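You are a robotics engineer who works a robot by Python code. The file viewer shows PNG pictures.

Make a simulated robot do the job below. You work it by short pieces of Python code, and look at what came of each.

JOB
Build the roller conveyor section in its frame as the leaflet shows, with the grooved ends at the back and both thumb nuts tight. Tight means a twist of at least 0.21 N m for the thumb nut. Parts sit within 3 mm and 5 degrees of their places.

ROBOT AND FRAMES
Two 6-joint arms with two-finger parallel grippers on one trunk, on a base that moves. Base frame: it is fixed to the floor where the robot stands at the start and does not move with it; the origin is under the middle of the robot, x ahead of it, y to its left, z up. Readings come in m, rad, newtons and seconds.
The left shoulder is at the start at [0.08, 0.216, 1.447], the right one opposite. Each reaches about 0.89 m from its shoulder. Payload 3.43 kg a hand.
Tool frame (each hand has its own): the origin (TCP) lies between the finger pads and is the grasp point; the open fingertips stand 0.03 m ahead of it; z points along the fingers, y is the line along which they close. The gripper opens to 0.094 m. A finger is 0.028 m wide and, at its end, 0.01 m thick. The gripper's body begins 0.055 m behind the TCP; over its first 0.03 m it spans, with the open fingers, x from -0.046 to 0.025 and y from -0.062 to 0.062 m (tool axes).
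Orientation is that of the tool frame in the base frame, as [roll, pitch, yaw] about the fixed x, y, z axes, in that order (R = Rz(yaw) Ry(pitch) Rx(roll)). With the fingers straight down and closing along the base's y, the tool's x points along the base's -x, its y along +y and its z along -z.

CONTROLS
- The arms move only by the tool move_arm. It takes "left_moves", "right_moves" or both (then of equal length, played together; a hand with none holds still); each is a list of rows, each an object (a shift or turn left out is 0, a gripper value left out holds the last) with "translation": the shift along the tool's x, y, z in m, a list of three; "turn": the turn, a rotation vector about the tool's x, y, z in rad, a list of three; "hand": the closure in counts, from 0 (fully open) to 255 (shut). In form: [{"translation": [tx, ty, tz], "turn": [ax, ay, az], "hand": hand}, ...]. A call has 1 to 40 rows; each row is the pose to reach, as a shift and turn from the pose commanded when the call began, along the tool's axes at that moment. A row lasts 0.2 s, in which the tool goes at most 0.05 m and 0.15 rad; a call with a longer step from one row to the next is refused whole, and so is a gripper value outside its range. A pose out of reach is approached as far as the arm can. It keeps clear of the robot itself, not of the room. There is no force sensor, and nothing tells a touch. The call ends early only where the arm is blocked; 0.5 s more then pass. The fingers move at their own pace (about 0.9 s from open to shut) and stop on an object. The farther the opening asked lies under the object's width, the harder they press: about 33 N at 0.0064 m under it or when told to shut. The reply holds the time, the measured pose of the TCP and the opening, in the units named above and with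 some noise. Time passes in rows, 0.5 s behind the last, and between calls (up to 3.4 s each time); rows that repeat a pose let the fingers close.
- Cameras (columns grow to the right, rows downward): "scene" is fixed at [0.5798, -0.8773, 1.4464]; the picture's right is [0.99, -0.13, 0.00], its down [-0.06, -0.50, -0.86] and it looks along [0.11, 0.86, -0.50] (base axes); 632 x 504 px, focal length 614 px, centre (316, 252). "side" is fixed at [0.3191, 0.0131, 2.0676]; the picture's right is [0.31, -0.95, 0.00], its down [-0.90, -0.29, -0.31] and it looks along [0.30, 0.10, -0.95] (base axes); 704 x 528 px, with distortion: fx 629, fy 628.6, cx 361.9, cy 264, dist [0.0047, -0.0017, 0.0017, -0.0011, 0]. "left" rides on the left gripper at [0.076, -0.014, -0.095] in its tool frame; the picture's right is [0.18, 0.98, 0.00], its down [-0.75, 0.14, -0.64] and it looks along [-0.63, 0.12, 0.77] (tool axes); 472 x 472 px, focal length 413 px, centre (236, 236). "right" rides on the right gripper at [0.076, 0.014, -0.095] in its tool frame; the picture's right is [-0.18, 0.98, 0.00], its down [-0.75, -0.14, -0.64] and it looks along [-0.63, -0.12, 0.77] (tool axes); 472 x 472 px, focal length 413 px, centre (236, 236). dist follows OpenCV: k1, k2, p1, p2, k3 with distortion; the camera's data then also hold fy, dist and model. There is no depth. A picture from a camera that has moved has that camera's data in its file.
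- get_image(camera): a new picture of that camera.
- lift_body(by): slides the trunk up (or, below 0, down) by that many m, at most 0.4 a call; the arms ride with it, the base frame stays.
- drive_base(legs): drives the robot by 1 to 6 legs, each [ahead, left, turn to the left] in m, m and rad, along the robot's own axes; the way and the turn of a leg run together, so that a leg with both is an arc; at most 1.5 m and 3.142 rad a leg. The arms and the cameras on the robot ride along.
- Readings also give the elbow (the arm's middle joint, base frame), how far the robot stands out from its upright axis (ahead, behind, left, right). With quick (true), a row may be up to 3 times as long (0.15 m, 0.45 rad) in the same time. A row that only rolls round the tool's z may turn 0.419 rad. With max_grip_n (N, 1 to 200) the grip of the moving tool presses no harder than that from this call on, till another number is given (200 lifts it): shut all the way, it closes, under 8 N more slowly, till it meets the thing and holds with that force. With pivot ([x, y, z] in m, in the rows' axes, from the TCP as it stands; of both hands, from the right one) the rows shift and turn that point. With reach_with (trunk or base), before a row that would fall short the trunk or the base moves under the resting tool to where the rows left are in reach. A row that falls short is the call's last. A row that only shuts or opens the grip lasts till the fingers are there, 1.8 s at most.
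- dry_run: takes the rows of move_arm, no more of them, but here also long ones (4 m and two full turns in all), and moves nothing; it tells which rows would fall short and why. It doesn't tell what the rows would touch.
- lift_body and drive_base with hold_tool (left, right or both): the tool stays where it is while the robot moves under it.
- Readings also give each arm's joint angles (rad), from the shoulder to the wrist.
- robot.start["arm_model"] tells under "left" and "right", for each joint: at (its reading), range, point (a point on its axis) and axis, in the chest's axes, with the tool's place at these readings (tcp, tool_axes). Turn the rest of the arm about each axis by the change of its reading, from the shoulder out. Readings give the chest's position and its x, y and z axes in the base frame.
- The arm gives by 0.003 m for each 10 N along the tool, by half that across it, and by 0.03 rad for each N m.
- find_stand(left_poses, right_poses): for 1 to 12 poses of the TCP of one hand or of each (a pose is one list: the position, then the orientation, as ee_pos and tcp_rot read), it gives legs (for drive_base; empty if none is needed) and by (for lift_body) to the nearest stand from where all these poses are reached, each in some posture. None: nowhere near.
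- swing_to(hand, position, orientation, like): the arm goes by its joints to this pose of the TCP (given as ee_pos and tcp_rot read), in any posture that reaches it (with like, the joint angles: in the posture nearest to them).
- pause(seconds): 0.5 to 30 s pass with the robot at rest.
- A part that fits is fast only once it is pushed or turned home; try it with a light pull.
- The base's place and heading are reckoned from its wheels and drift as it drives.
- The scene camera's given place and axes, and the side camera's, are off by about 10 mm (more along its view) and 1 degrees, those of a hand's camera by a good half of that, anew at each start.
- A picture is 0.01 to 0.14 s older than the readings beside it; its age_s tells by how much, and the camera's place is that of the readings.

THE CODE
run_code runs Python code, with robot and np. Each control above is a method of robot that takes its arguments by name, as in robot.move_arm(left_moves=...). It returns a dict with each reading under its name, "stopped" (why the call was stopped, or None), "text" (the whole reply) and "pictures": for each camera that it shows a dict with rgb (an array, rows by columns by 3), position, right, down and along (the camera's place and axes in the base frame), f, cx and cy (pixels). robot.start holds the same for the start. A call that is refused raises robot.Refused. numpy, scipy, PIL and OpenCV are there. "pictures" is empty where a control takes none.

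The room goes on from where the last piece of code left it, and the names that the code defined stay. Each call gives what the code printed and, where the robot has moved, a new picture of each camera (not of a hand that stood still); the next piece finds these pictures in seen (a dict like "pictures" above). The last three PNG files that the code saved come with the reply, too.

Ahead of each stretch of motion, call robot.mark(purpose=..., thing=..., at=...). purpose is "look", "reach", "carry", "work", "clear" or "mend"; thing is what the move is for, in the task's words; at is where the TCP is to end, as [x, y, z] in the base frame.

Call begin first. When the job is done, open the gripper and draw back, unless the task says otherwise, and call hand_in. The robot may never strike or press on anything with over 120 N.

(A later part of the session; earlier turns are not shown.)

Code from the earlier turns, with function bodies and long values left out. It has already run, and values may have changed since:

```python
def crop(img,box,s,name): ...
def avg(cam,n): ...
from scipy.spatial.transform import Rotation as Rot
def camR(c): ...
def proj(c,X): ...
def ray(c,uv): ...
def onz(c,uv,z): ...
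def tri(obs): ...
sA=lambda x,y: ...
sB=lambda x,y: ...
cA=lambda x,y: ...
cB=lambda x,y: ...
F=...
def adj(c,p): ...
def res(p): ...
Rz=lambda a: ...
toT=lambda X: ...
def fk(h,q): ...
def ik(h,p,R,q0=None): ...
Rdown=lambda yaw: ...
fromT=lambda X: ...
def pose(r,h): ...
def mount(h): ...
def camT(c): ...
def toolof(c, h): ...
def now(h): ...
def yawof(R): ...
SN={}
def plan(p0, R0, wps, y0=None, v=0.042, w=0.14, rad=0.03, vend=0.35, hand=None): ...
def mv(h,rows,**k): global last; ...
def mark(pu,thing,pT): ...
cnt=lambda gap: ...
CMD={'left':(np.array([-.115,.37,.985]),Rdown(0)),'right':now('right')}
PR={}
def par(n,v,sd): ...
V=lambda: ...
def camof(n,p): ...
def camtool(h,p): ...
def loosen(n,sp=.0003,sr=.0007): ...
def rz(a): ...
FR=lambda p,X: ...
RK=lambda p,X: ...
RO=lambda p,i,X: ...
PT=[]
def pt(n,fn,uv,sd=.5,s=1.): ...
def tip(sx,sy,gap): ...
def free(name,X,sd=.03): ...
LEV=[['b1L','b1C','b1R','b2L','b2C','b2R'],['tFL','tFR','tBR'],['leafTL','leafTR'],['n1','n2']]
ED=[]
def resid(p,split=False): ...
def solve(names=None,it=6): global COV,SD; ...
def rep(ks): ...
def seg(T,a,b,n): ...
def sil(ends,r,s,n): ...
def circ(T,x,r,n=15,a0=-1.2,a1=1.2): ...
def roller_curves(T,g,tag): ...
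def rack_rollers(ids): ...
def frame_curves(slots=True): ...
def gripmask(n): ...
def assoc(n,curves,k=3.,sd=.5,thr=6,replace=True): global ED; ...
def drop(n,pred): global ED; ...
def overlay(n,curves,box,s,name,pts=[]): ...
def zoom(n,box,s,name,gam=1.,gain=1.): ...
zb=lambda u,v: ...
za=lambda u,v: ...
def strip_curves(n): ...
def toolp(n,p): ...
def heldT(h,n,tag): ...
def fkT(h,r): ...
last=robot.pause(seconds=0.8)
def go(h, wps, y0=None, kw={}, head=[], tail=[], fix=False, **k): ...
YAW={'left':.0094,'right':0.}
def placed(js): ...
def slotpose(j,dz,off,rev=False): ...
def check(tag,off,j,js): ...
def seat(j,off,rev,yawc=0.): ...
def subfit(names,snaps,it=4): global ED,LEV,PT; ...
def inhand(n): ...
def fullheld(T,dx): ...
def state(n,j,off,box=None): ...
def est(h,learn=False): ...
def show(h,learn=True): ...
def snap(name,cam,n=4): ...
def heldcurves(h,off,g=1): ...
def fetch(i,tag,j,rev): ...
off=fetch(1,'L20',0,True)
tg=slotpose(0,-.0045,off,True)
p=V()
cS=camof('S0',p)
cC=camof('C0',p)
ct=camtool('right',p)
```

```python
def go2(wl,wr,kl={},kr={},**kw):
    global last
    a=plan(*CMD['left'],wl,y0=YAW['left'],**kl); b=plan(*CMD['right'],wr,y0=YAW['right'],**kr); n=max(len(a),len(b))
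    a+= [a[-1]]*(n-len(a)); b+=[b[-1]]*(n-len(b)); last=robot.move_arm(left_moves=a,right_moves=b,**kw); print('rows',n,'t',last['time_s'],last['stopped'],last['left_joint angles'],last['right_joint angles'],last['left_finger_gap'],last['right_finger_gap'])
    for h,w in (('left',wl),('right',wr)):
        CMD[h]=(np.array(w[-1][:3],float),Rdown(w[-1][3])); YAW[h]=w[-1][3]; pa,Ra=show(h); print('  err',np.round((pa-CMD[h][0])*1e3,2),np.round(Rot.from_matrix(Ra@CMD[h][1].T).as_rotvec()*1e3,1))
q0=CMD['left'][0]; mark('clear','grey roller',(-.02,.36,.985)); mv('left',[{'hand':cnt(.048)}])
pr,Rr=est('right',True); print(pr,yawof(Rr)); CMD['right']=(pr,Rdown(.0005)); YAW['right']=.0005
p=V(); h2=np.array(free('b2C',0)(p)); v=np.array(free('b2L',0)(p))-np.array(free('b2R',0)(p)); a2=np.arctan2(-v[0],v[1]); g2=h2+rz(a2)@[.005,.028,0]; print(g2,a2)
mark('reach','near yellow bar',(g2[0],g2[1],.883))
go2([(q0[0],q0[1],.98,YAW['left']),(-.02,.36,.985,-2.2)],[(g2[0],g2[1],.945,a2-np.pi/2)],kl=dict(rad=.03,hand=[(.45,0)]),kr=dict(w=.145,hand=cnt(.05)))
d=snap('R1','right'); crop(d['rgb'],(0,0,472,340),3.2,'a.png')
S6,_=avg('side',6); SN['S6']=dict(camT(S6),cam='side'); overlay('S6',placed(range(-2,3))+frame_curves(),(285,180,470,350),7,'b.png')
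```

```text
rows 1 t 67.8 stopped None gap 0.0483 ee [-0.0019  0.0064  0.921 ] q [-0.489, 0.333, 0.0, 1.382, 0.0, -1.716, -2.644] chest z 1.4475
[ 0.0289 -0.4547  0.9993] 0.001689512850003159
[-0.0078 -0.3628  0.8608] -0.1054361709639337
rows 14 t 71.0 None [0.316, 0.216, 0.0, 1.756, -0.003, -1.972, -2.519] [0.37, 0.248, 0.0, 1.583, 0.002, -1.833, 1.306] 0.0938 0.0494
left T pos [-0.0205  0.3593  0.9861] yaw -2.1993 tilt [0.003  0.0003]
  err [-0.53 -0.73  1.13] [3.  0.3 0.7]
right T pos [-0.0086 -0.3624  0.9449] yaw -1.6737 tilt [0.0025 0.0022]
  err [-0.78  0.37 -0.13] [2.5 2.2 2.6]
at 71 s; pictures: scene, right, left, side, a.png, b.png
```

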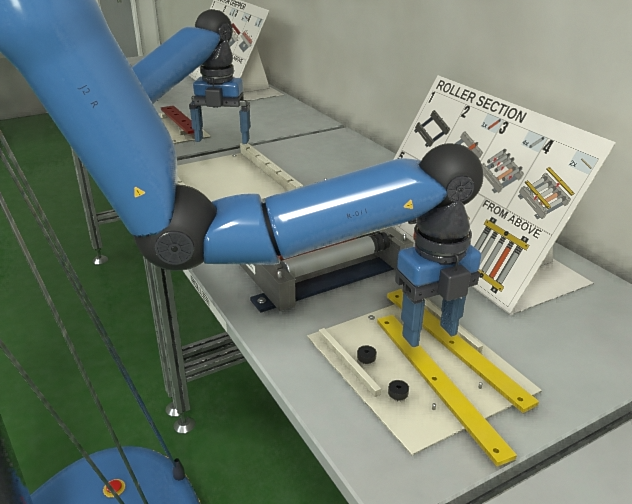

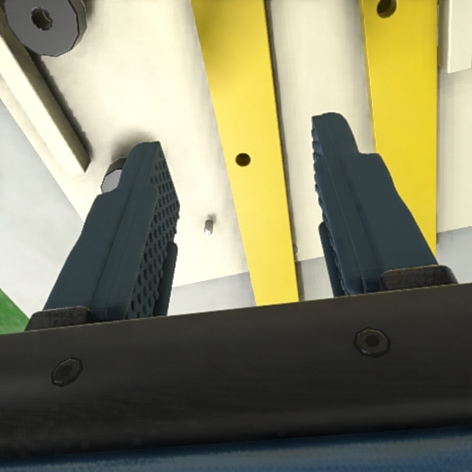

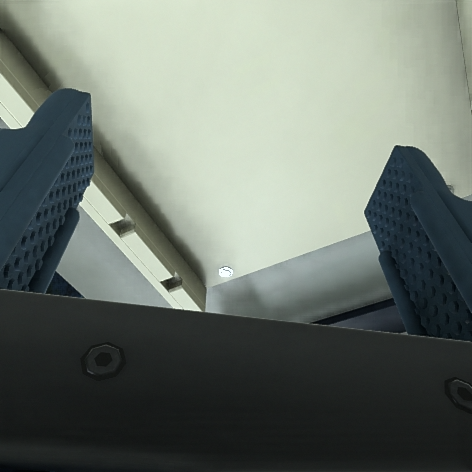

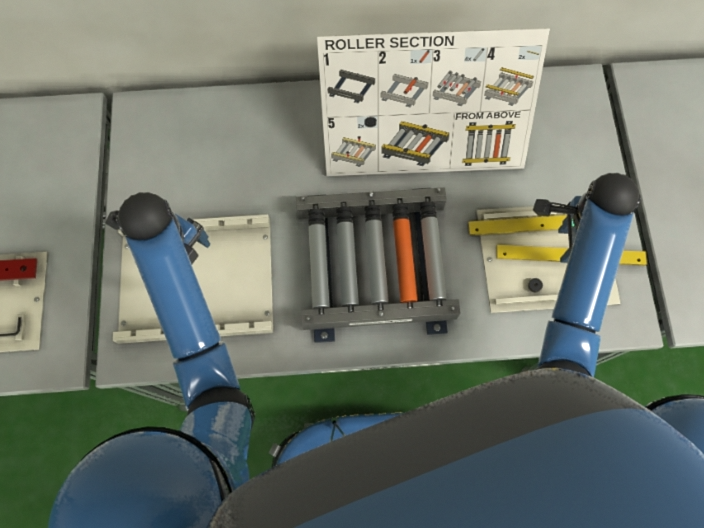

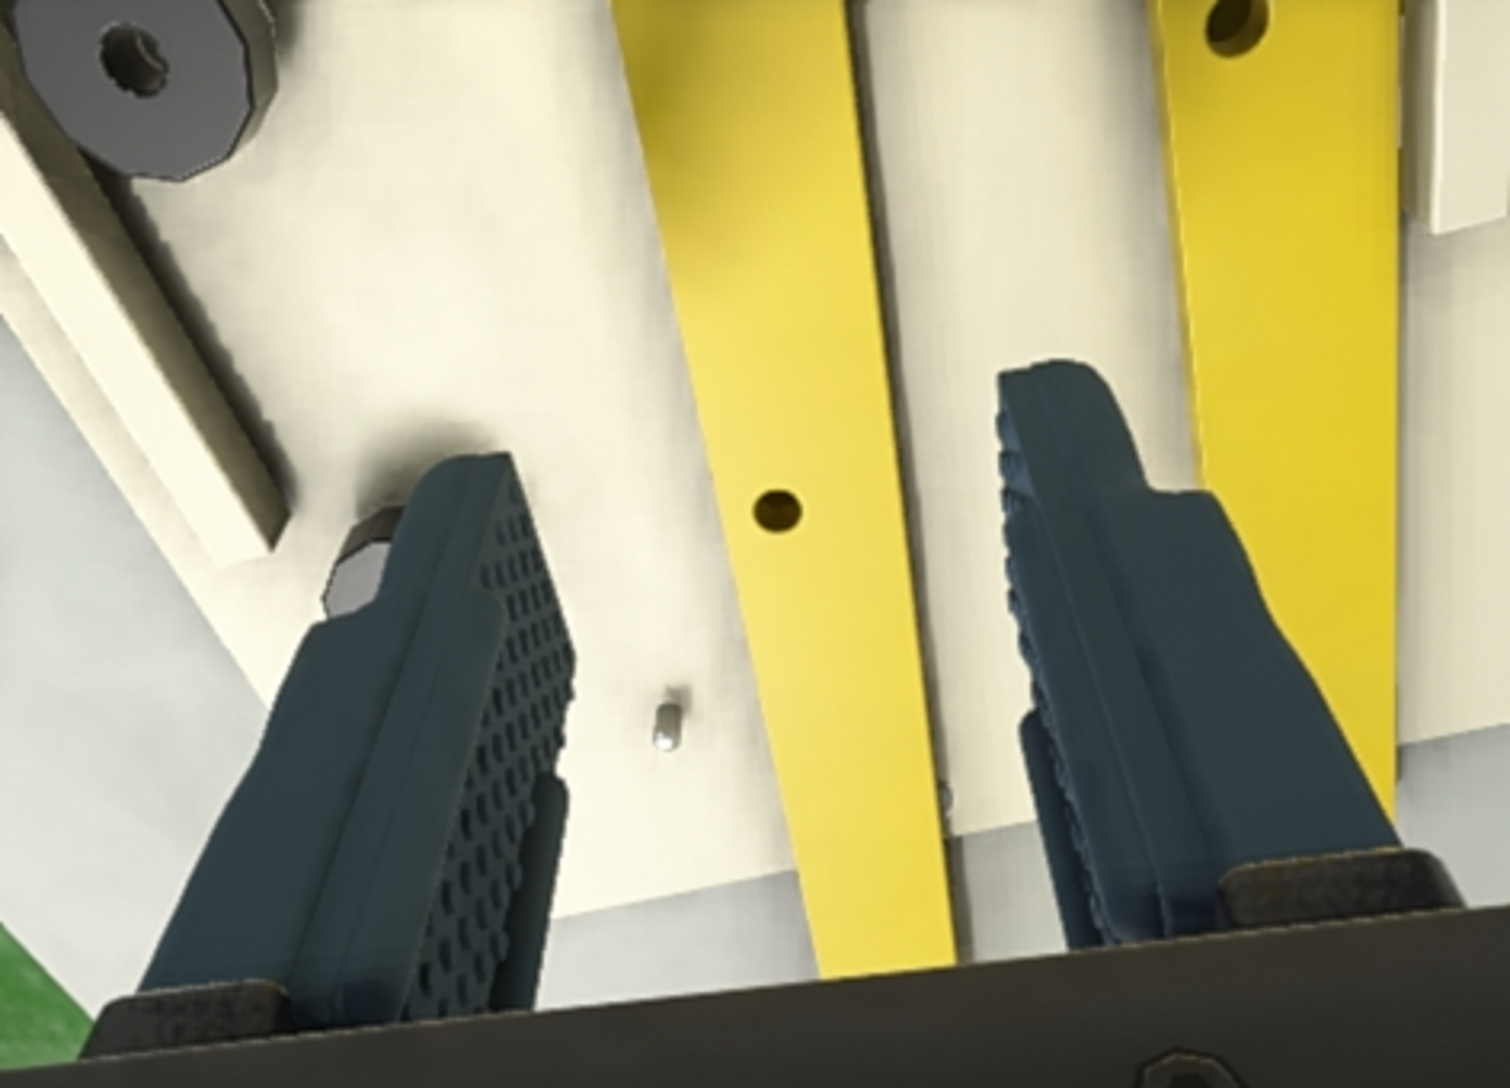

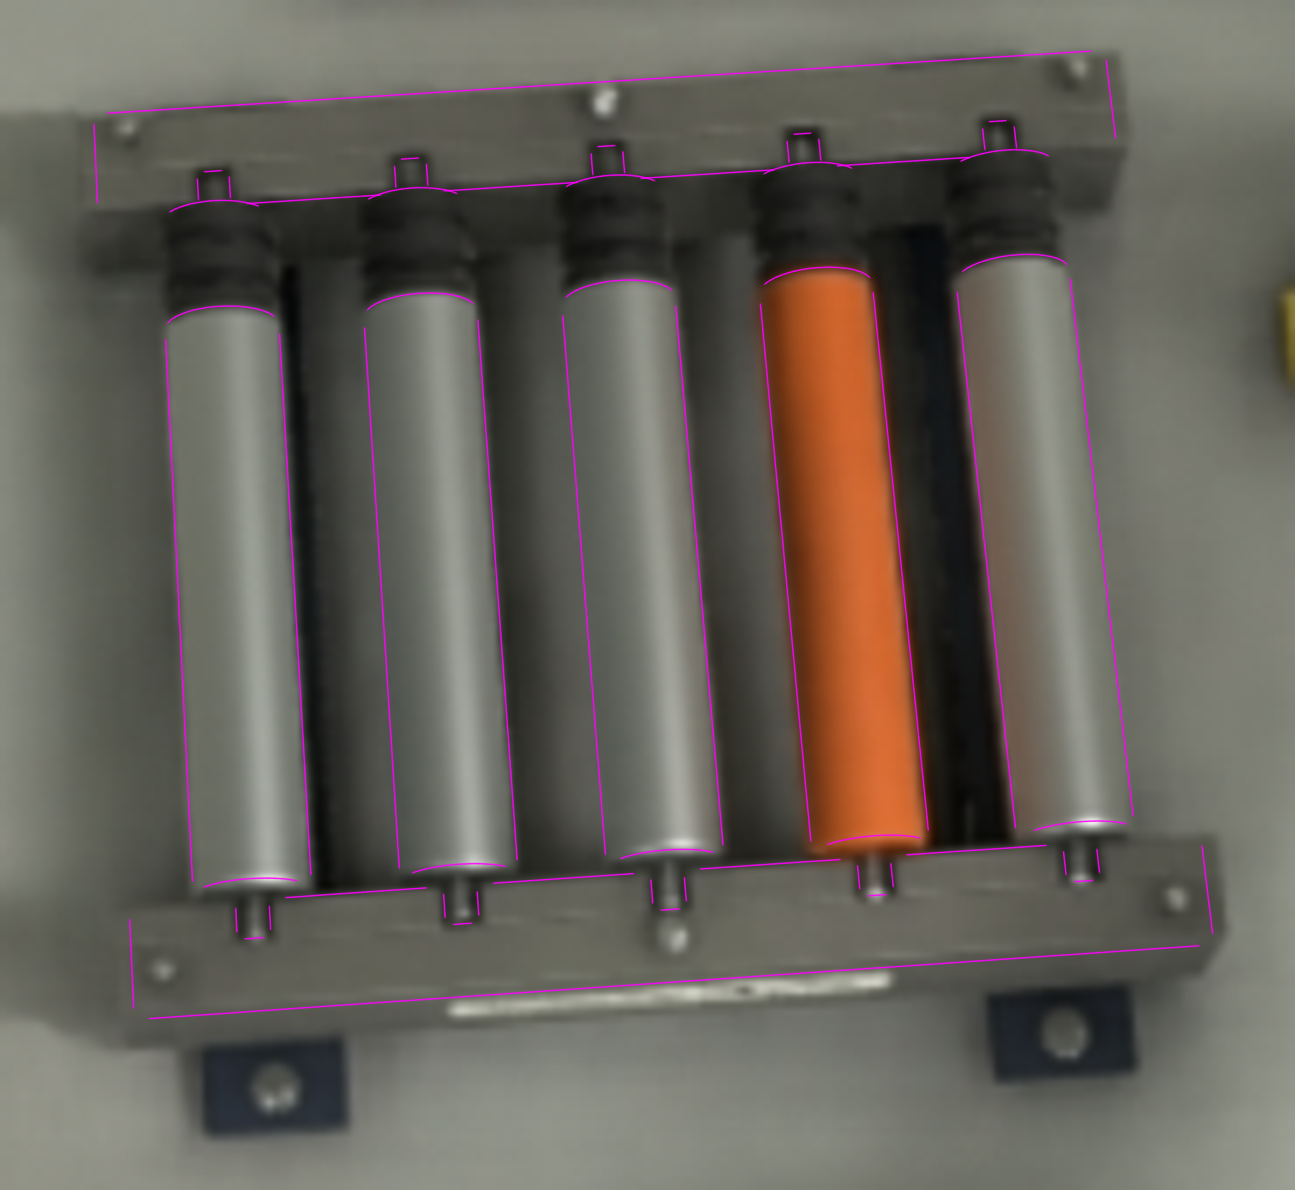

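```python
p=V()
for b in '12':
    hC=np.array(free(f'b{b}C',0)(p)); v=np.array(free(f'b{b}L',0)(p))-np.array(free(f'b{b}R',0)(p))
    par(f'B{b}x',hC[0],.01); par(f'B{b}y',hC[1],.01); par(f'B{b}a',np.arctan2(-v[0],v[1]),.02)
for n,v,sd in [('Bz',.8608,.005),('Bw',.015,.002),('Bo',.005,.002),('Br',.0037,.001),('Bt',.008,.002),('Bl',.149,.004)]: par(n,v,sd)
# bar frame: origin = top of centre hole, +x toward the wide side
BT=lambda b:(lambda p,X:np.array(X,float)@rz(p[f'B{b}a']).T+[p[f'B{b}x'],p[f'B{b}y'],p['Bz']])
names={tuple(np.round(np.array(F[k][i]),3)):(k,i) for k in ('b1L','b1C','b1R','b2L','b2C','b2R') for i in (0,1)}
PT=[e for e in PT if not(tuple(np.round(e[2],3)) in names and e[0] in('S0','C0')) and not(e[0]=='R0' and e[2][1]<130)]
LEV=LEV[1:]
for b in '12':
    for k,s in zip('LCR',(1,0,-1)):
        fn=lambda p,b=b,s=s:BT(b)(p,[0,s*p['piny'],0]); pt('S0',fn,F[f'b{b}{k}'][0],.35); pt('C0',fn,F[f'b{b}{k}'][1],.35)
def hcirc(T,cen,r,n=20):
    t=np.linspace(0,2*np.pi,n,endpoint=False)
    return lambda p,c:T(p,np.array(cen(p),float)+np.c_[r(p)*np.cos(t),r(p)*np.sin(t),0*t])
def bar_curves(T,tag,n=60):
    out=[(f'{tag}e{s}',seg(T,lambda p,s=s:[p['Bo']+s*p['Bw'],-p['Bl']+.003,0],lambda p,s=s:[p['Bo']+s*p['Bw'],p['Bl']-.003,0],n)) for s in (1,-1)]
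    out+=[(f'{tag}h{s}',hcirc(T,lambda p,s=s:[0,s*p['piny'],0],lambda p:p['Br'])) for s in (1,0,-1)]
    out+=[(f'{tag}end{s}',seg(T,lambda p,s=s:[p['Bo']-p['Bw']+.002,s*p['Bl'],0],lambda p,s=s:[p['Bo']+p['Bw']-.002,s*p['Bl'],0],8)) for s in (1,-1)]
    return out
pt('R0',lambda p:BT('1')(p,[0,-p['piny'],0]),(643,363),1.,3); pt('R0',lambda p:BT('1')(p,[0,0,0]),(1344,237),1.,3)
pt('R1',lambda p:BT('2')(p,[0,0,0]),(777,511),1.,3.2); pt('R1',lambda p:BT('1')(p,[0,0,0]),(1237,23),1.,3.2)
pt('R1',free('n1',0),(133,57),1.,3.2)
for sx,sy,u,v in [(1,-1,510,452),(-1,-1,576,659),(1,1,999,373)]: pt('Tright',tip(sx,sy,.0498),(u,v),.7,3.2)
loosen('R1',.0004,.001)
SN['R1']['block']=[[[20,335],[95,195],[130,143],[163,138],[183,205],[170,320]],[[309,113],[342,108],[382,152],[460,290],[332,300],[312,190]]]
solve()
for k in (4,2):
    assoc('R1',[c for c in bar_curves(BT('2'),'B2') if c[0] in('B2e1','B2e-1','B2h0')]+[c for c in bar_curves(BT('1'),'B1') if c[0] in('B1e1','B1h0')],k)
    assoc('R0',[c for c in bar_curves(BT('1'),'B1') if c[0] in('B1e1','B1h0','B1h-1','B1end-1')]+[c for c in bar_curves(BT('2'),'B2') if c[0] in('B2e1',)],k)
    solve()
rep([f'right{i}' for i in range(6)]); rep('B1x B1y B1a B2x B2y B2a Bz Bw Bo Br Bl piny pinx fx fy fa fz tFLZ n1X n1Y n1Z n2X n2Y'.split()); rep([f'R1_{i}' for i in range(6)]); rep([f'R0_{i}' for i in range(6)])
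cs=bar_curves(BT('1'),'B1')+bar_curves(BT('2'),'B2'); overlay('R1',cs,(0,0,472,340),3.2,'a.png'); overlay('R0',cs,(0,0,472,240),3.2,'b.png')
```

```text
rms 0.37377717018984224 n 1283 >3: 0
rms 0.3571827322466576 n 1501 >3: 0
rms 0.35055104584942426 n 1499 >3: 0
right0 -1.54(0.23)  right1 3.96(0.47)  right2 0.19(0.62)  right3 -1.36(2.68)  right4 -1.16(1.60)  right5 11.28(1.33)
B1x 56.28(0.37)  B1y -340.66(0.36)  B1a 16.15(1.71)  B2x -15.09(0.35)  B2y -390.13(0.43)  B2a -104.36(1.61)  Bz 860.84(0.78)  Bw 13.89(0.09)  Bo 5.02(0.13)  Br 3.66(0.07)  Bl 149.81(0.33)  piny 135.07(0.24)  pinx 121.27(0.39)  fx -2.34(0.50)  fy 6.50(0.33)  fa 13.82(1.26)  fz 908.21(0.90)  tFLZ 851.89(0.92)  n1X -71.01(0.47)  n1Y -306.42(0.43)  n1Z 870.17(0.86)  n2X -73.32(0.61)  n2Y -387.45(0.62)
R1_0 -0.04(0.35)  R1_1 -0.22(0.33)  R1_2 -0.16(0.35)  R1_3 -0.01(0.99)  R1_4 0.04(0.99)  R1_5 -0.19(0.89)
R0_0 -0.10(0.40)  R0_1 0.27(0.40)  R0_2 0.16(0.40)  R0_3 0.08(1.15)  R0_4 -0.01(1.17)  R0_5 0.52(1.03)
at 71 s; pictures: a.png, b.png
```

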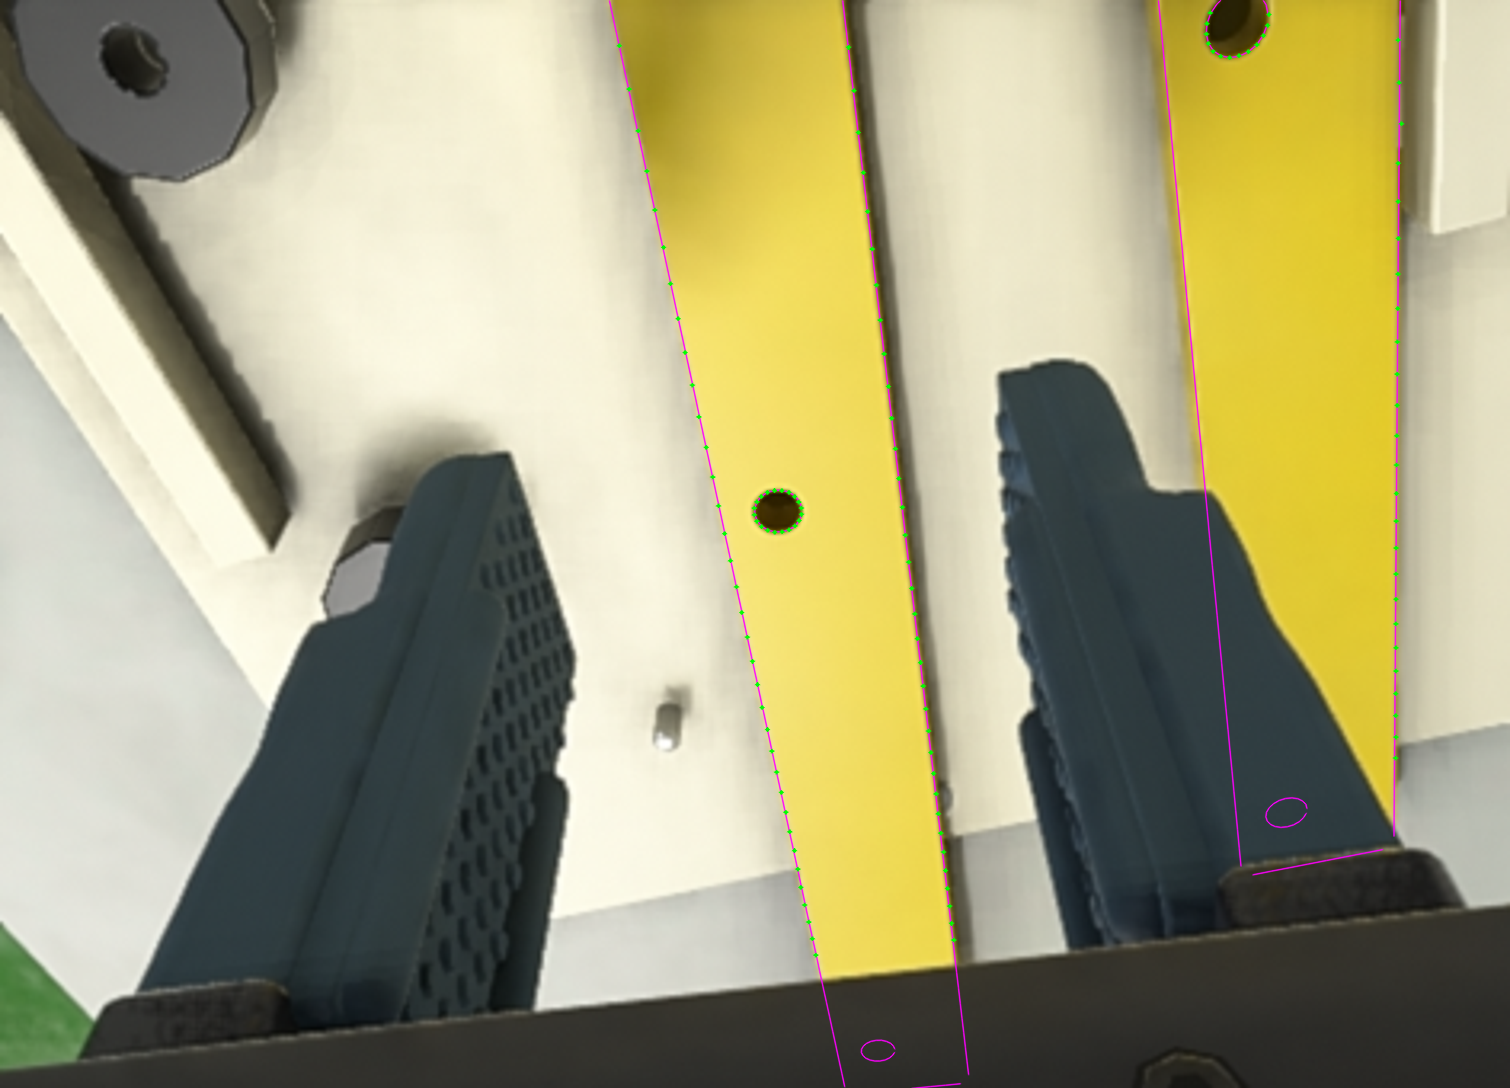

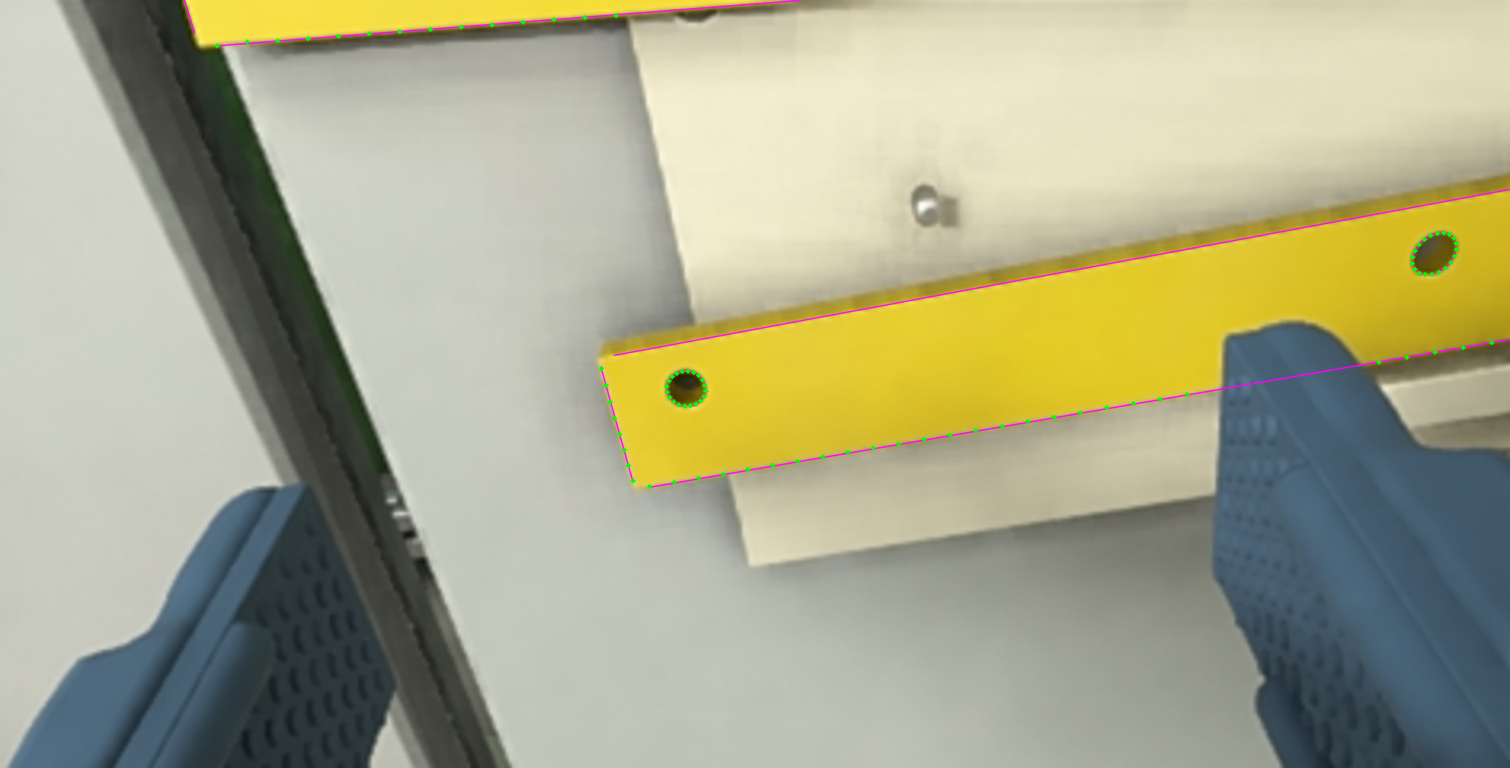

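```python
p=V(); g2=BT('2')(p,[p['Bo'],.028,0]); ya=p['B2a']-np.pi/2; zt_=p['Bz']-.006+.03
mark('reach','near yellow bar',(g2[0],g2[1],zt_))
go('right',[(g2[0]+.0003,g2[1],zt_,ya)],v=.022,vend=.2,tail=[255])
def heldbarT(n,tag):
    # bar frame in the tool: centre hole top at (x,y,z); bar +x (wide side) along s*tool y
    def T(p,X):
        t,R=toolp(n,p); s=HS[tag]; B=np.array([[0,s,0],[s,0,0],[0,0,-1.]])   # columns: bar axes in tool
        Rr=Rot.from_rotvec([p[tag+'r'],p[tag+'p'],p[tag+'a']]).as_matrix()
        return (np.array(X,float)@(Rr@B).T+[p[tag+'x'],p[tag+'y'],p[tag+'z']])@R.T+t
    return T
HS={}
def barblock(): return [[[70,330],[140,190],[168,140],[203,132],[218,200],[212,320]],[[272,115],[310,112],[345,155],[420,295],[296,305],[280,190]]]
def fitbar(n,x0,s,z0=.024,lab=('e1','e-1','h0'),p0=0.):
    tag='h'+n; HS[tag]=s
    for k,v,sd in (('x',x0,.003),('y',-s*.005,.001),('z',z0,.002),('r',0,.01),('p',p0,.05),('a',0,.015)): par(tag+k,v,sd)
    SN[n]['block']=barblock(); cs=[c for c in bar_curves(heldbarT(n,tag),tag,200) if c[0][len(tag):] in lab]
    for k in (6,3,2): assoc(n,cs,k); subfit([tag+k for k in 'xyzrpa'],[n])
    rep([tag+k for k in 'xyzrpa']); return tag,cs
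snap('R2','right'); t,R=toolp('R2',V()); print(R.T@(BT('2')(V(),[0,0,0])-t))
overlay('R2',bar_curves(BT('2'),'B2'),(0,0,472,340),3.2,'a.png')
```

```text
rows 6 t 73.2 stopped None gap 0.0274 ee [-0.0063 -0.3642  0.8856] q [0.372, 0.248, 0.0, 1.395, 0.0, -1.646, 1.302] chest z 1.447
right T pos [-0.0061 -0.364   0.8852] yaw -1.6725 tilt [0.0017 0.0038]
  actual-cmd mm [ 0.77 -1.23  0.37] rot mrad [1.7 3.8 2.7]
[-0.0269 -0.0062  0.0244]
at 73 s; pictures: scene, right, side, a.png
```

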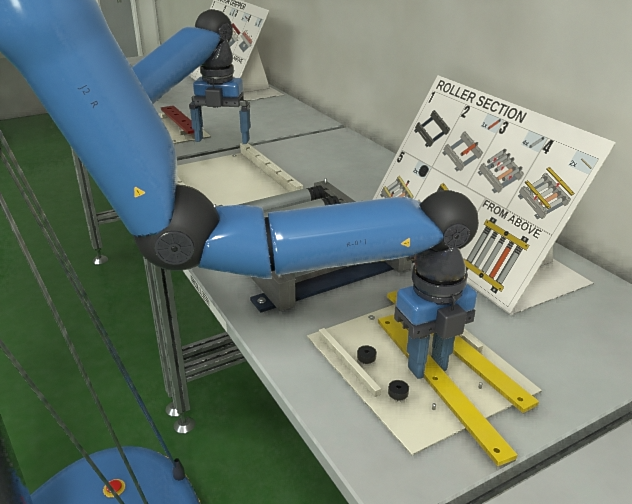

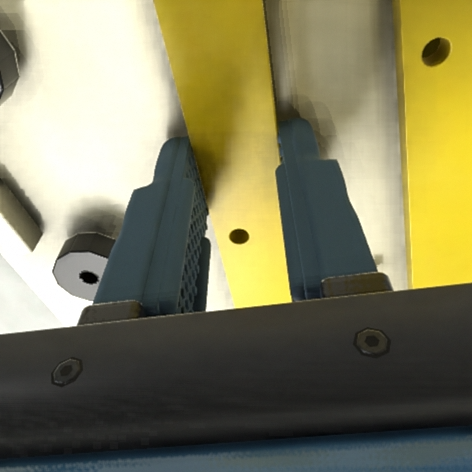

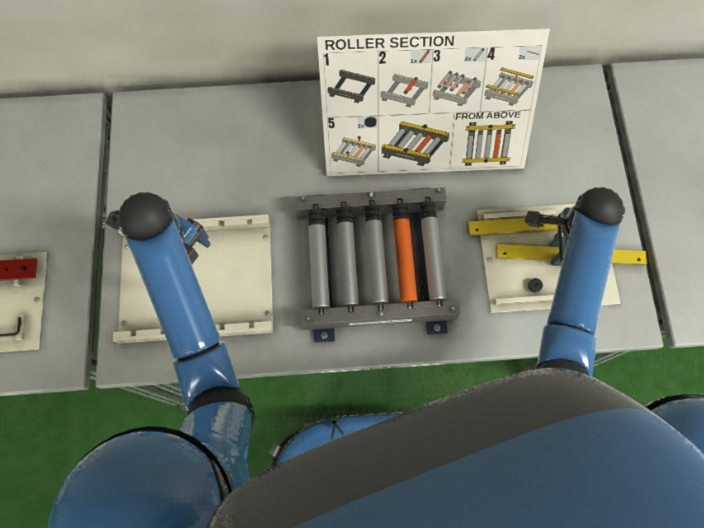

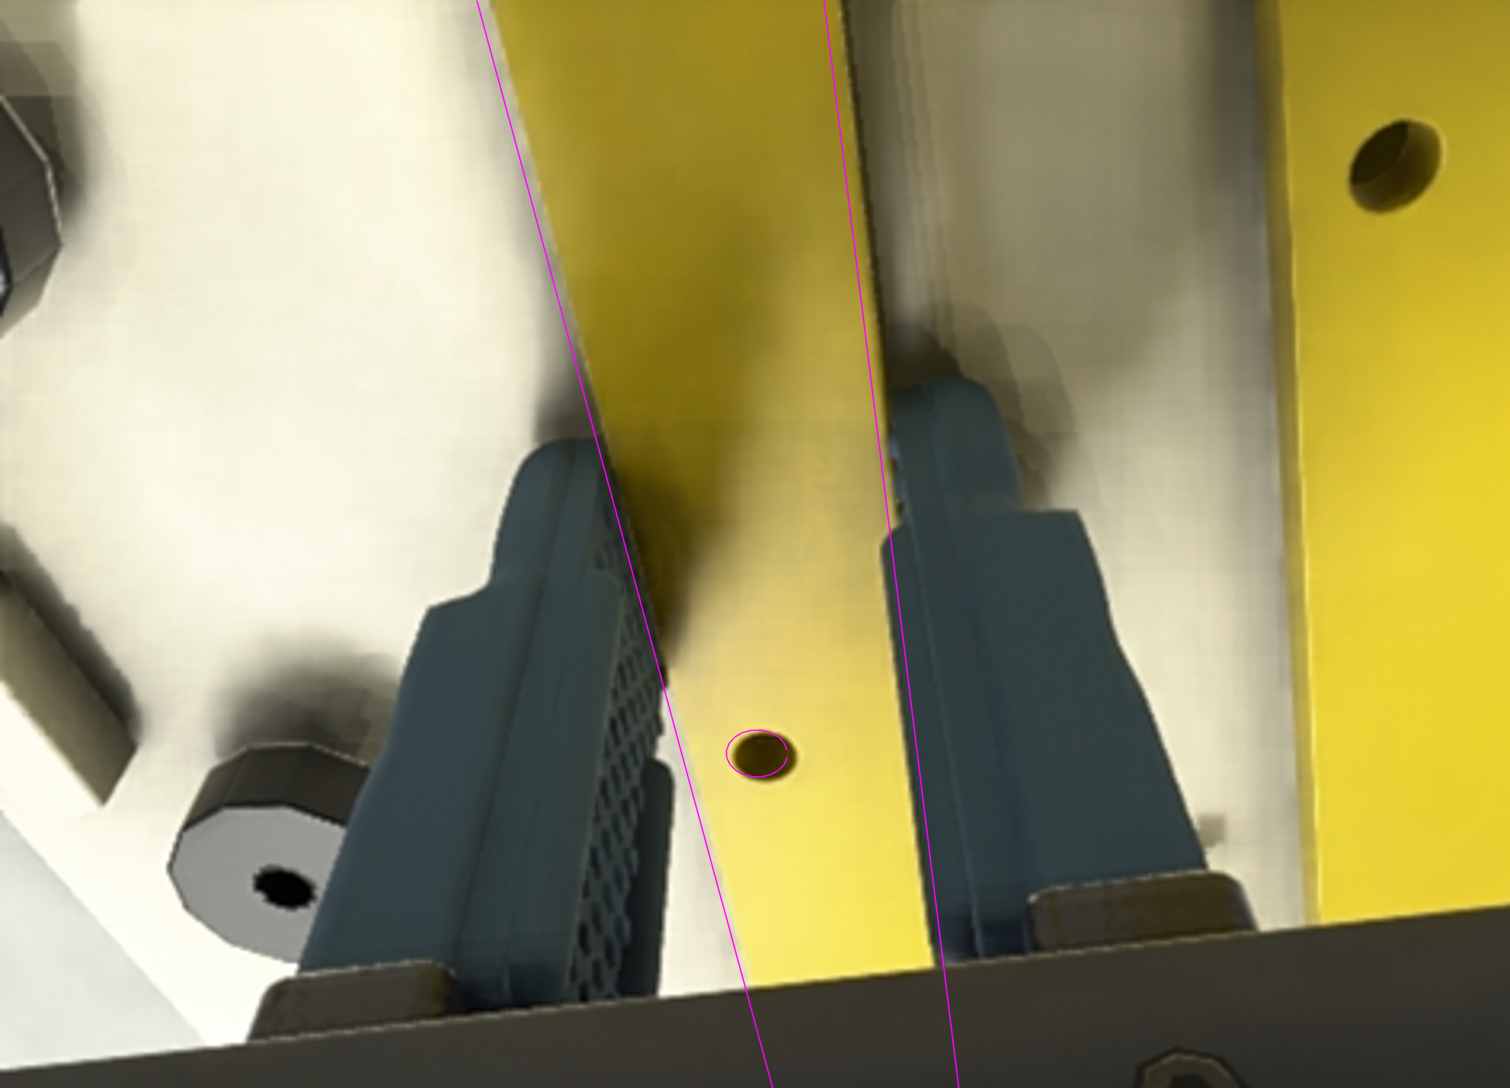

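```python
tag,cs=fitbar('R2',-.027,1,.0244); p=V()
def barpose(side,dz,hole,ya,ahand=0.):
    # TCP pose that puts the centre hole (top) over the stud with the bar's underside dz above the rail
    p=V(); y=p['fa']+ya+ahand; return np.r_[FR(p,[side*p['pinx'],0,dz+p['Bt']])-Rdown(y)@hole,y]
hole=np.array([p[tag+k] for k in 'xyz']); tg=barpose(1,.025,hole,np.pi/2,p[tag+'a']); print(hole,tg)
q0=CMD['right'][0]; y0=YAW['right']
wps=[(q0[0],q0[1],.98,y0),(.005,-.11,.98,.85),(tg[0],tg[1],.978,tg[3]),tg]
print(robot.dry_run(right_moves=plan(*CMD['right'],wps,y0=y0,rad=.04,w=.145,v=.035,vend=.2))['text'])
mark('carry','yellow bar to the back rail',barpose(1,.001,hole,np.pi/2))
go('right',wps,rad=.04,w=.145,v=.035,vend=.2)
snap('R3','right'); tag,cs=fitbar('R3',hole[0],1,hole[2])
def pins():
    out=[]
    for s in (1,-1):
        for e in (1,0,-1):
            hh='pinh' if e else 'studh'
            for d in (1,-1): out.append((f'pin{s}{e}{d}',sil(lambda p,s=s,e=e,hh=hh:FR(p,[[s*p['pinx'],e*p['piny'],.001],[s*p['pinx'],e*p['piny'],p[hh]]]),lambda p:.003,d,6)))
    return out
def barstate(n,tag,side):
    p=V(); T=heldbarT(n,tag)
    for s in (1,0,-1):
        X=(T(p,[0,s*p['piny'],-p['Bt']])-FR(p,[side*p['pinx'],0,0]))@rz(p['fa']); X[1]-=np.round(X[1]/p['piny'])*p['piny']; print('hole underside vs pin foot mm',s,np.round(X*1e3,1))
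    allc=bar_curves(T,tag,30)+frame_curves()+placed(range(-2,3))+pins(); overlay(n,allc,(0,0,472,340),3.2,'a.png')
    C5,_=avg('scene',4); S5,_=avg('side',4); SN['C5']=dict(camT(C5),cam='scene'); SN['S5']=dict(camT(S5),cam='side')
    c2=bar_curves(T,tag,30)+pins()
    overlay('S5',c2,(285,170,465,225) if side>0 else (290,280,470,335),8.5,'b.png'); overlay('C5',c2,(300,160,425,260) if side>0 else (195,185,320,300),10,'c.png')
barstate('R3',tag,1)
```

```text
rms 0.15978570549024604 n 87 >3: 0
rms 0.16643236150734747 n 85 >3: 0
rms 0.16600782324554533 n 85 >3: 0
hR2x -27.09(0.84)  hR2y -5.10(0.20)  hR2z 23.76(1.00)  hR2r -0.51(9.92)  hR2p 2.79(16.28)  hR2a 5.55(3.14)
[-0.0271 -0.0051  0.0238] [ 0.1143 -0.019   0.965   1.5902]
every row is in reach
rows 27 t 79.1 stopped None gap 0.0274 ee [ 0.1154 -0.0197  0.965 ] q [-0.333, 0.642, 0.0, 1.018, -0.002, -1.662, -1.255] chest z 1.447
right T pos [ 0.1152 -0.0189  0.965 ] yaw 1.5891 tilt [-0.0024  0.0014]
  actual-cmd mm [0.87 0.11 0.02] rot mrad [-2.4  1.4 -1. ]
rms 0.17745065877773067 n 86 >3: 0
rms 0.17459952787950606 n 85 >3: 0
rms 0.17448867799905937 n 85 >3: 0
hR3x -26.04(0.83)  hR3y -4.91(0.19)  hR3z 22.52(0.99)  hR3r 0.34(9.92)  hR3p -8.49(16.48)  hR3a 3.12(3.18)
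hole underside vs pin foot mm 1 [ 0.9 -1.  25.4]
hole underside vs pin foot mm 0 [ 0.7 -1.  26.2]
hole underside vs pin foot mm -1 [ 0.5 -1.  27. ]
at 79 s; pictures: scene, right, side, a.png, b.png, c.png
```

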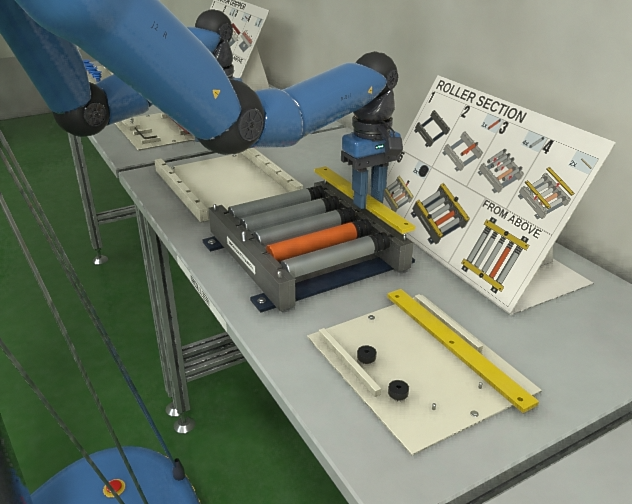

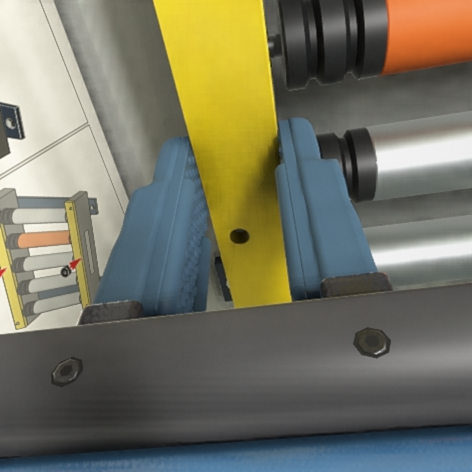

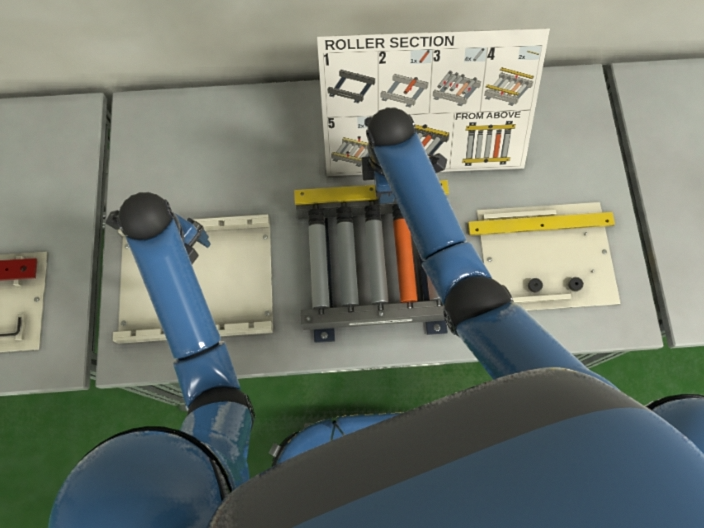

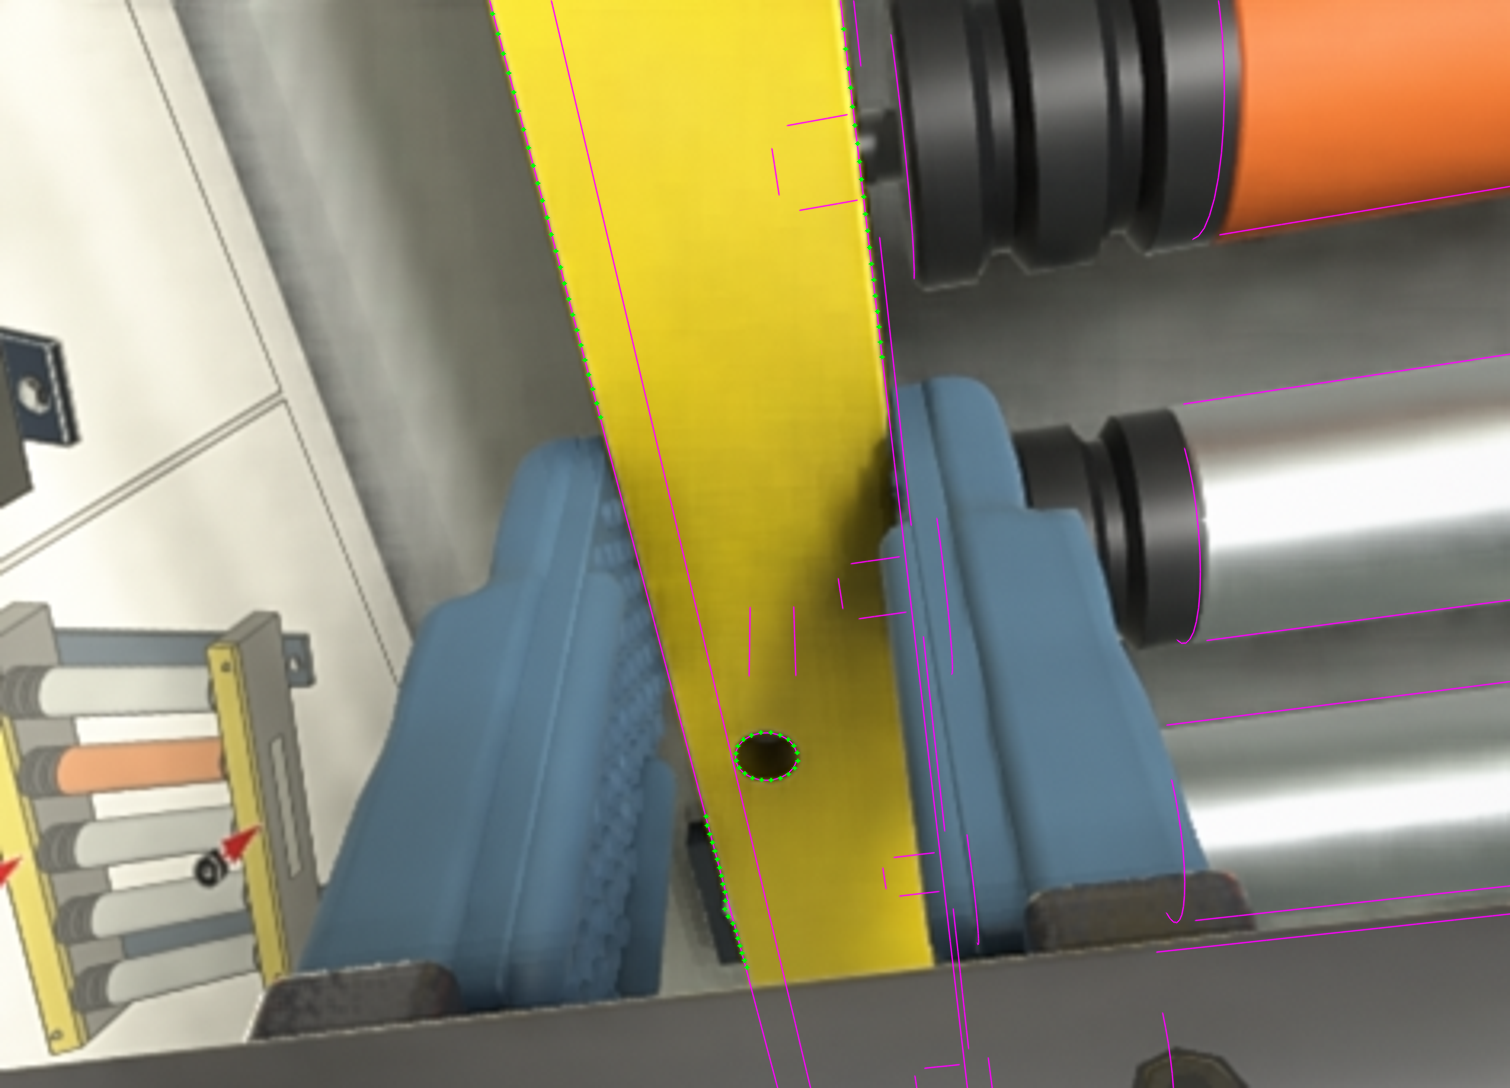

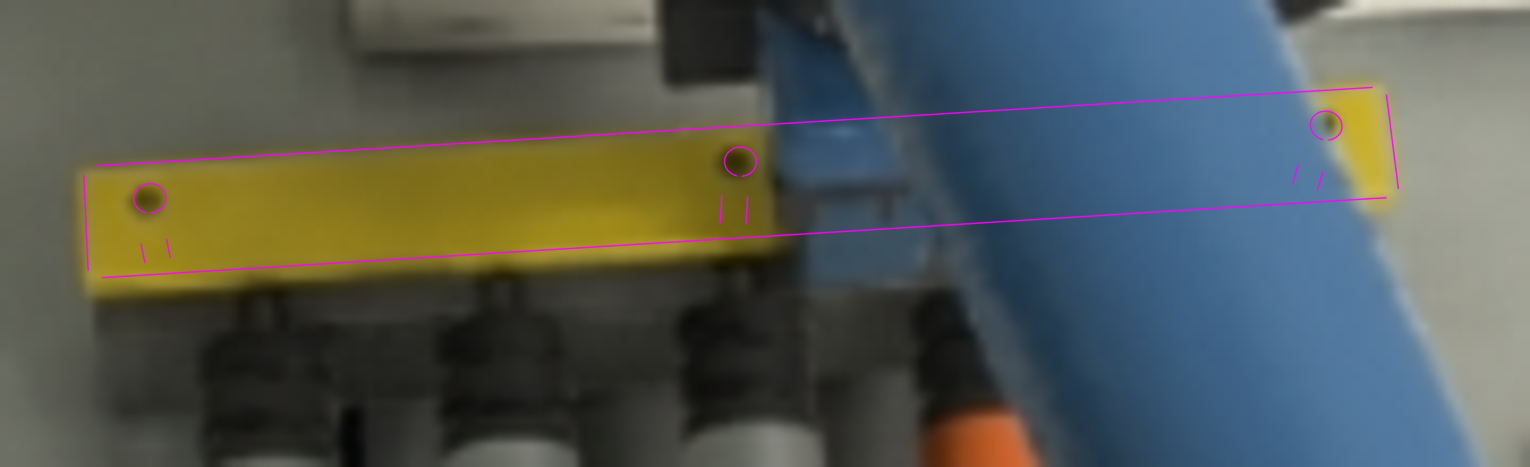

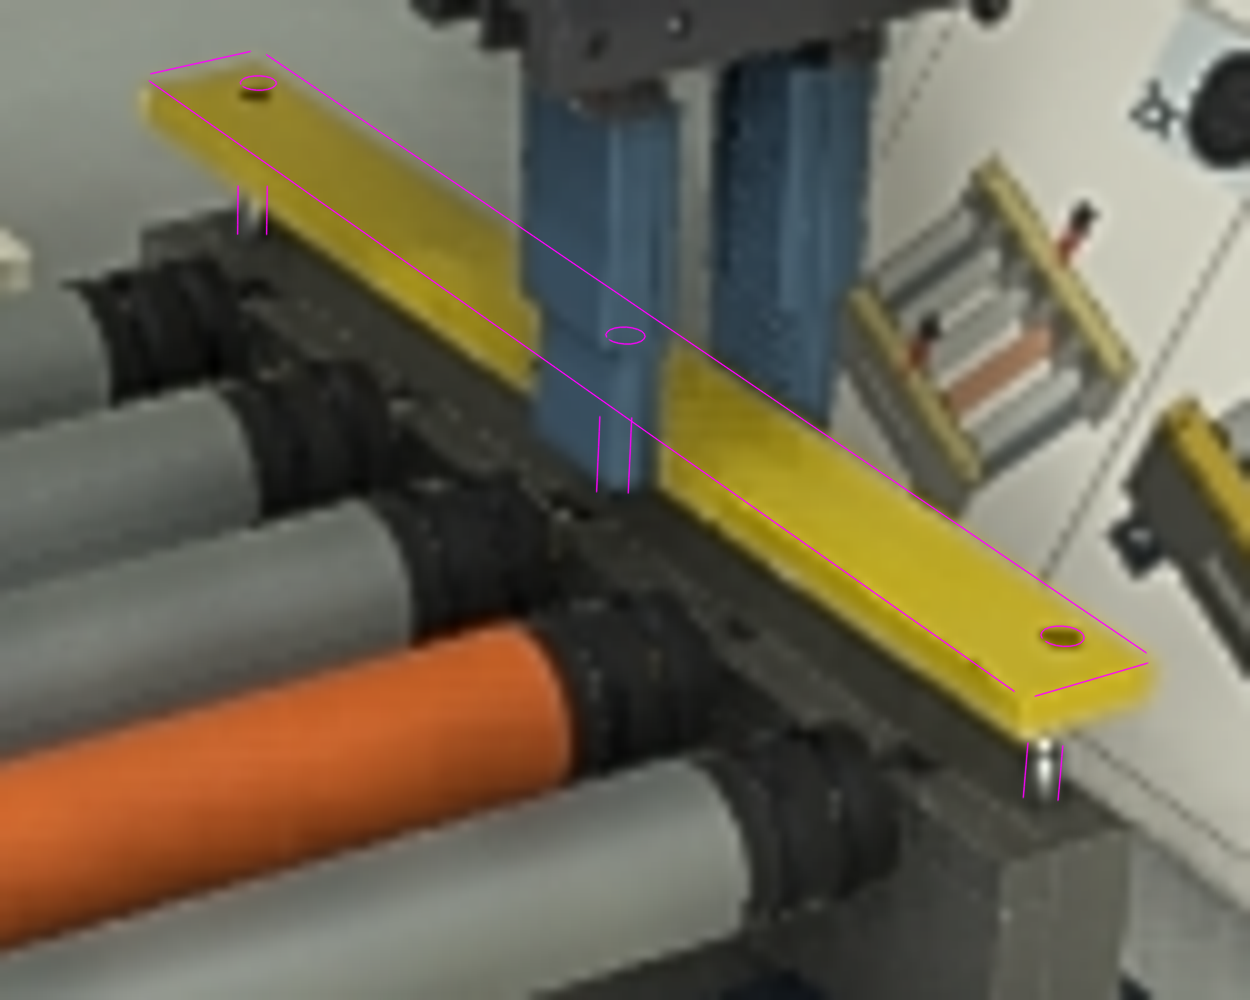

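```python
par('pdz',-.0045,.001)
for j in range(-2,3): par(f'p{j}y',0,.0003); par(f'p{j}x',0,.001)
def placed(js): return sum([roller_curves(lambda p,X,j=j:FR(p,np.array(X,float)+[p[f'p{j}x'],j*p['pit']+p[f'p{j}y'],p['pdz']]),1,f'p{j}') for j in js],[])
ED=[e for e in ED if not(e[1].startswith('hsil') and e[0]!='L4')]
for k in [k for k in PR if k.startswith('gL')]: PR.pop(k)
loosen('R2',.0004,.001); loosen('R3',.0004,.001)
SN['R3']['block']=barblock()+[[[205,250],[240,250],[240,310],[205,310]]]
assoc('R3',[c for c in cs if 'h0' not in c[0]],2)
SN['R3']['block']=barblock(); assoc('R3',[c for c in cs if 'h0' in c[0]],2)
assoc('R3',[c for c in placed([-1,0,1]) if 'sil' in c[0] or ('blk' in c[0] and c[0]!='p1blk')],5,sd=.7)
assoc('R2',[c for c in bar_curves(BT('1'),'B1') if c[0] in('B1h0',)],4)
pt('R2',free('n2',0),(285,888),1.,3.2)
# in R2 the bar still lay on the tray
class Fn:
    pass
EXTRA=[lambda p:np.r_[(heldbarT('R2','hR2')(p,[[0,.1,0],[0,-.1,0]])[:,2]-p['Bz'])/.0002,(p['hR2x']-p['hR3x'])/.0001,(p['hR2z']-p['hR3z'])/.0003,(p['hR2y']+p['Bo'])/.0002,(p['hR3y']+p['Bo'])/.0002,p['hR2a']/.004,p['hR3a']/.004]]
_resid=resid
def resid(p,split=False):
    r=_resid(p,split)
    return r if split or not LEV else np.concatenate([r]+[f(p) for f in EXTRA])
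SN['S7']=SN['S5']; SN['C7']=SN['C5']; T3=heldbarT('R3','hR3')
for n,s,uv in (('S7',-1,(285+147/8.5,170+200/8.5)),('S7',0,(285+739/8.5,170+162/8.5)),('C7',-1,(325.5,169.5)),('C7',1,(406.1,223.7))):
    pt(n,lambda p,s=s:T3(p,[0,s*p['piny'],0]),uv,.25)
solve(it=4)
rep([f'right{i}' for i in range(6)]); rep('Bz Bw Bo Br piny pinx fx fy fa fz pdz p-1y p0y p1y p-1x p0x n1X n1Y n1Z n2X n2Y B1x B1y B1a'.split()); rep([f'R3_{i}' for i in range(6)]); rep(['hR3'+k for k in 'xyzrpa'])
barstate('R3','hR3',1)
```

```text
rms 0.3626203383725879 n 1558 >3: 1
right0 -1.87(0.22)  right1 3.91(0.44)  right2 0.41(0.55)  right3 -1.48(2.31)  right4 -3.15(1.47)  right5 11.24(1.21)
Bz 861.05(0.64)  Bw 13.92(0.05)  Bo 5.06(0.09)  Br 3.72(0.04)  piny 135.03(0.21)  pinx 121.24(0.39)  fx -2.49(0.42)  fy 6.56(0.28)  fa 13.08(1.21)  fz 908.36(0.80)  pdz -4.51(0.65)  p-1y 0.26(0.21)  p0y -0.48(0.20)  p1y 0.15(0.25)  p-1x -0.84(0.47)  p0x -0.11(0.46)  n1X -71.06(0.42)  n1Y -306.47(0.39)  n1Z 870.29(0.72)  n2X -73.36(0.44)  n2Y -387.34(0.46)  B1x 56.15(0.28)  B1y -340.60(0.28)  B1a 16.40(1.64)
R3_0 0.19(0.31)  R3_1 -0.09(0.32)  R3_2 -0.15(0.33)  R3_3 0.07(0.99)  R3_4 -0.13(0.99)  R3_5 0.02(0.95)
hR3x -27.00(0.31)  hR3y -5.04(0.12)  hR3z 23.80(0.61)  hR3r 0.63(9.89)  hR3p 0.03(3.04)  hR3a 1.88(1.76)
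hole underside vs pin foot mm 1 [ 1.6 -0.1 24.9]
hole underside vs pin foot mm 0 [ 1.2 -0.1 24.6]
hole underside vs pin foot mm -1 [ 0.7 -0.1 24.3]
at 79 s; pictures: a.png, b.png, c.png
```

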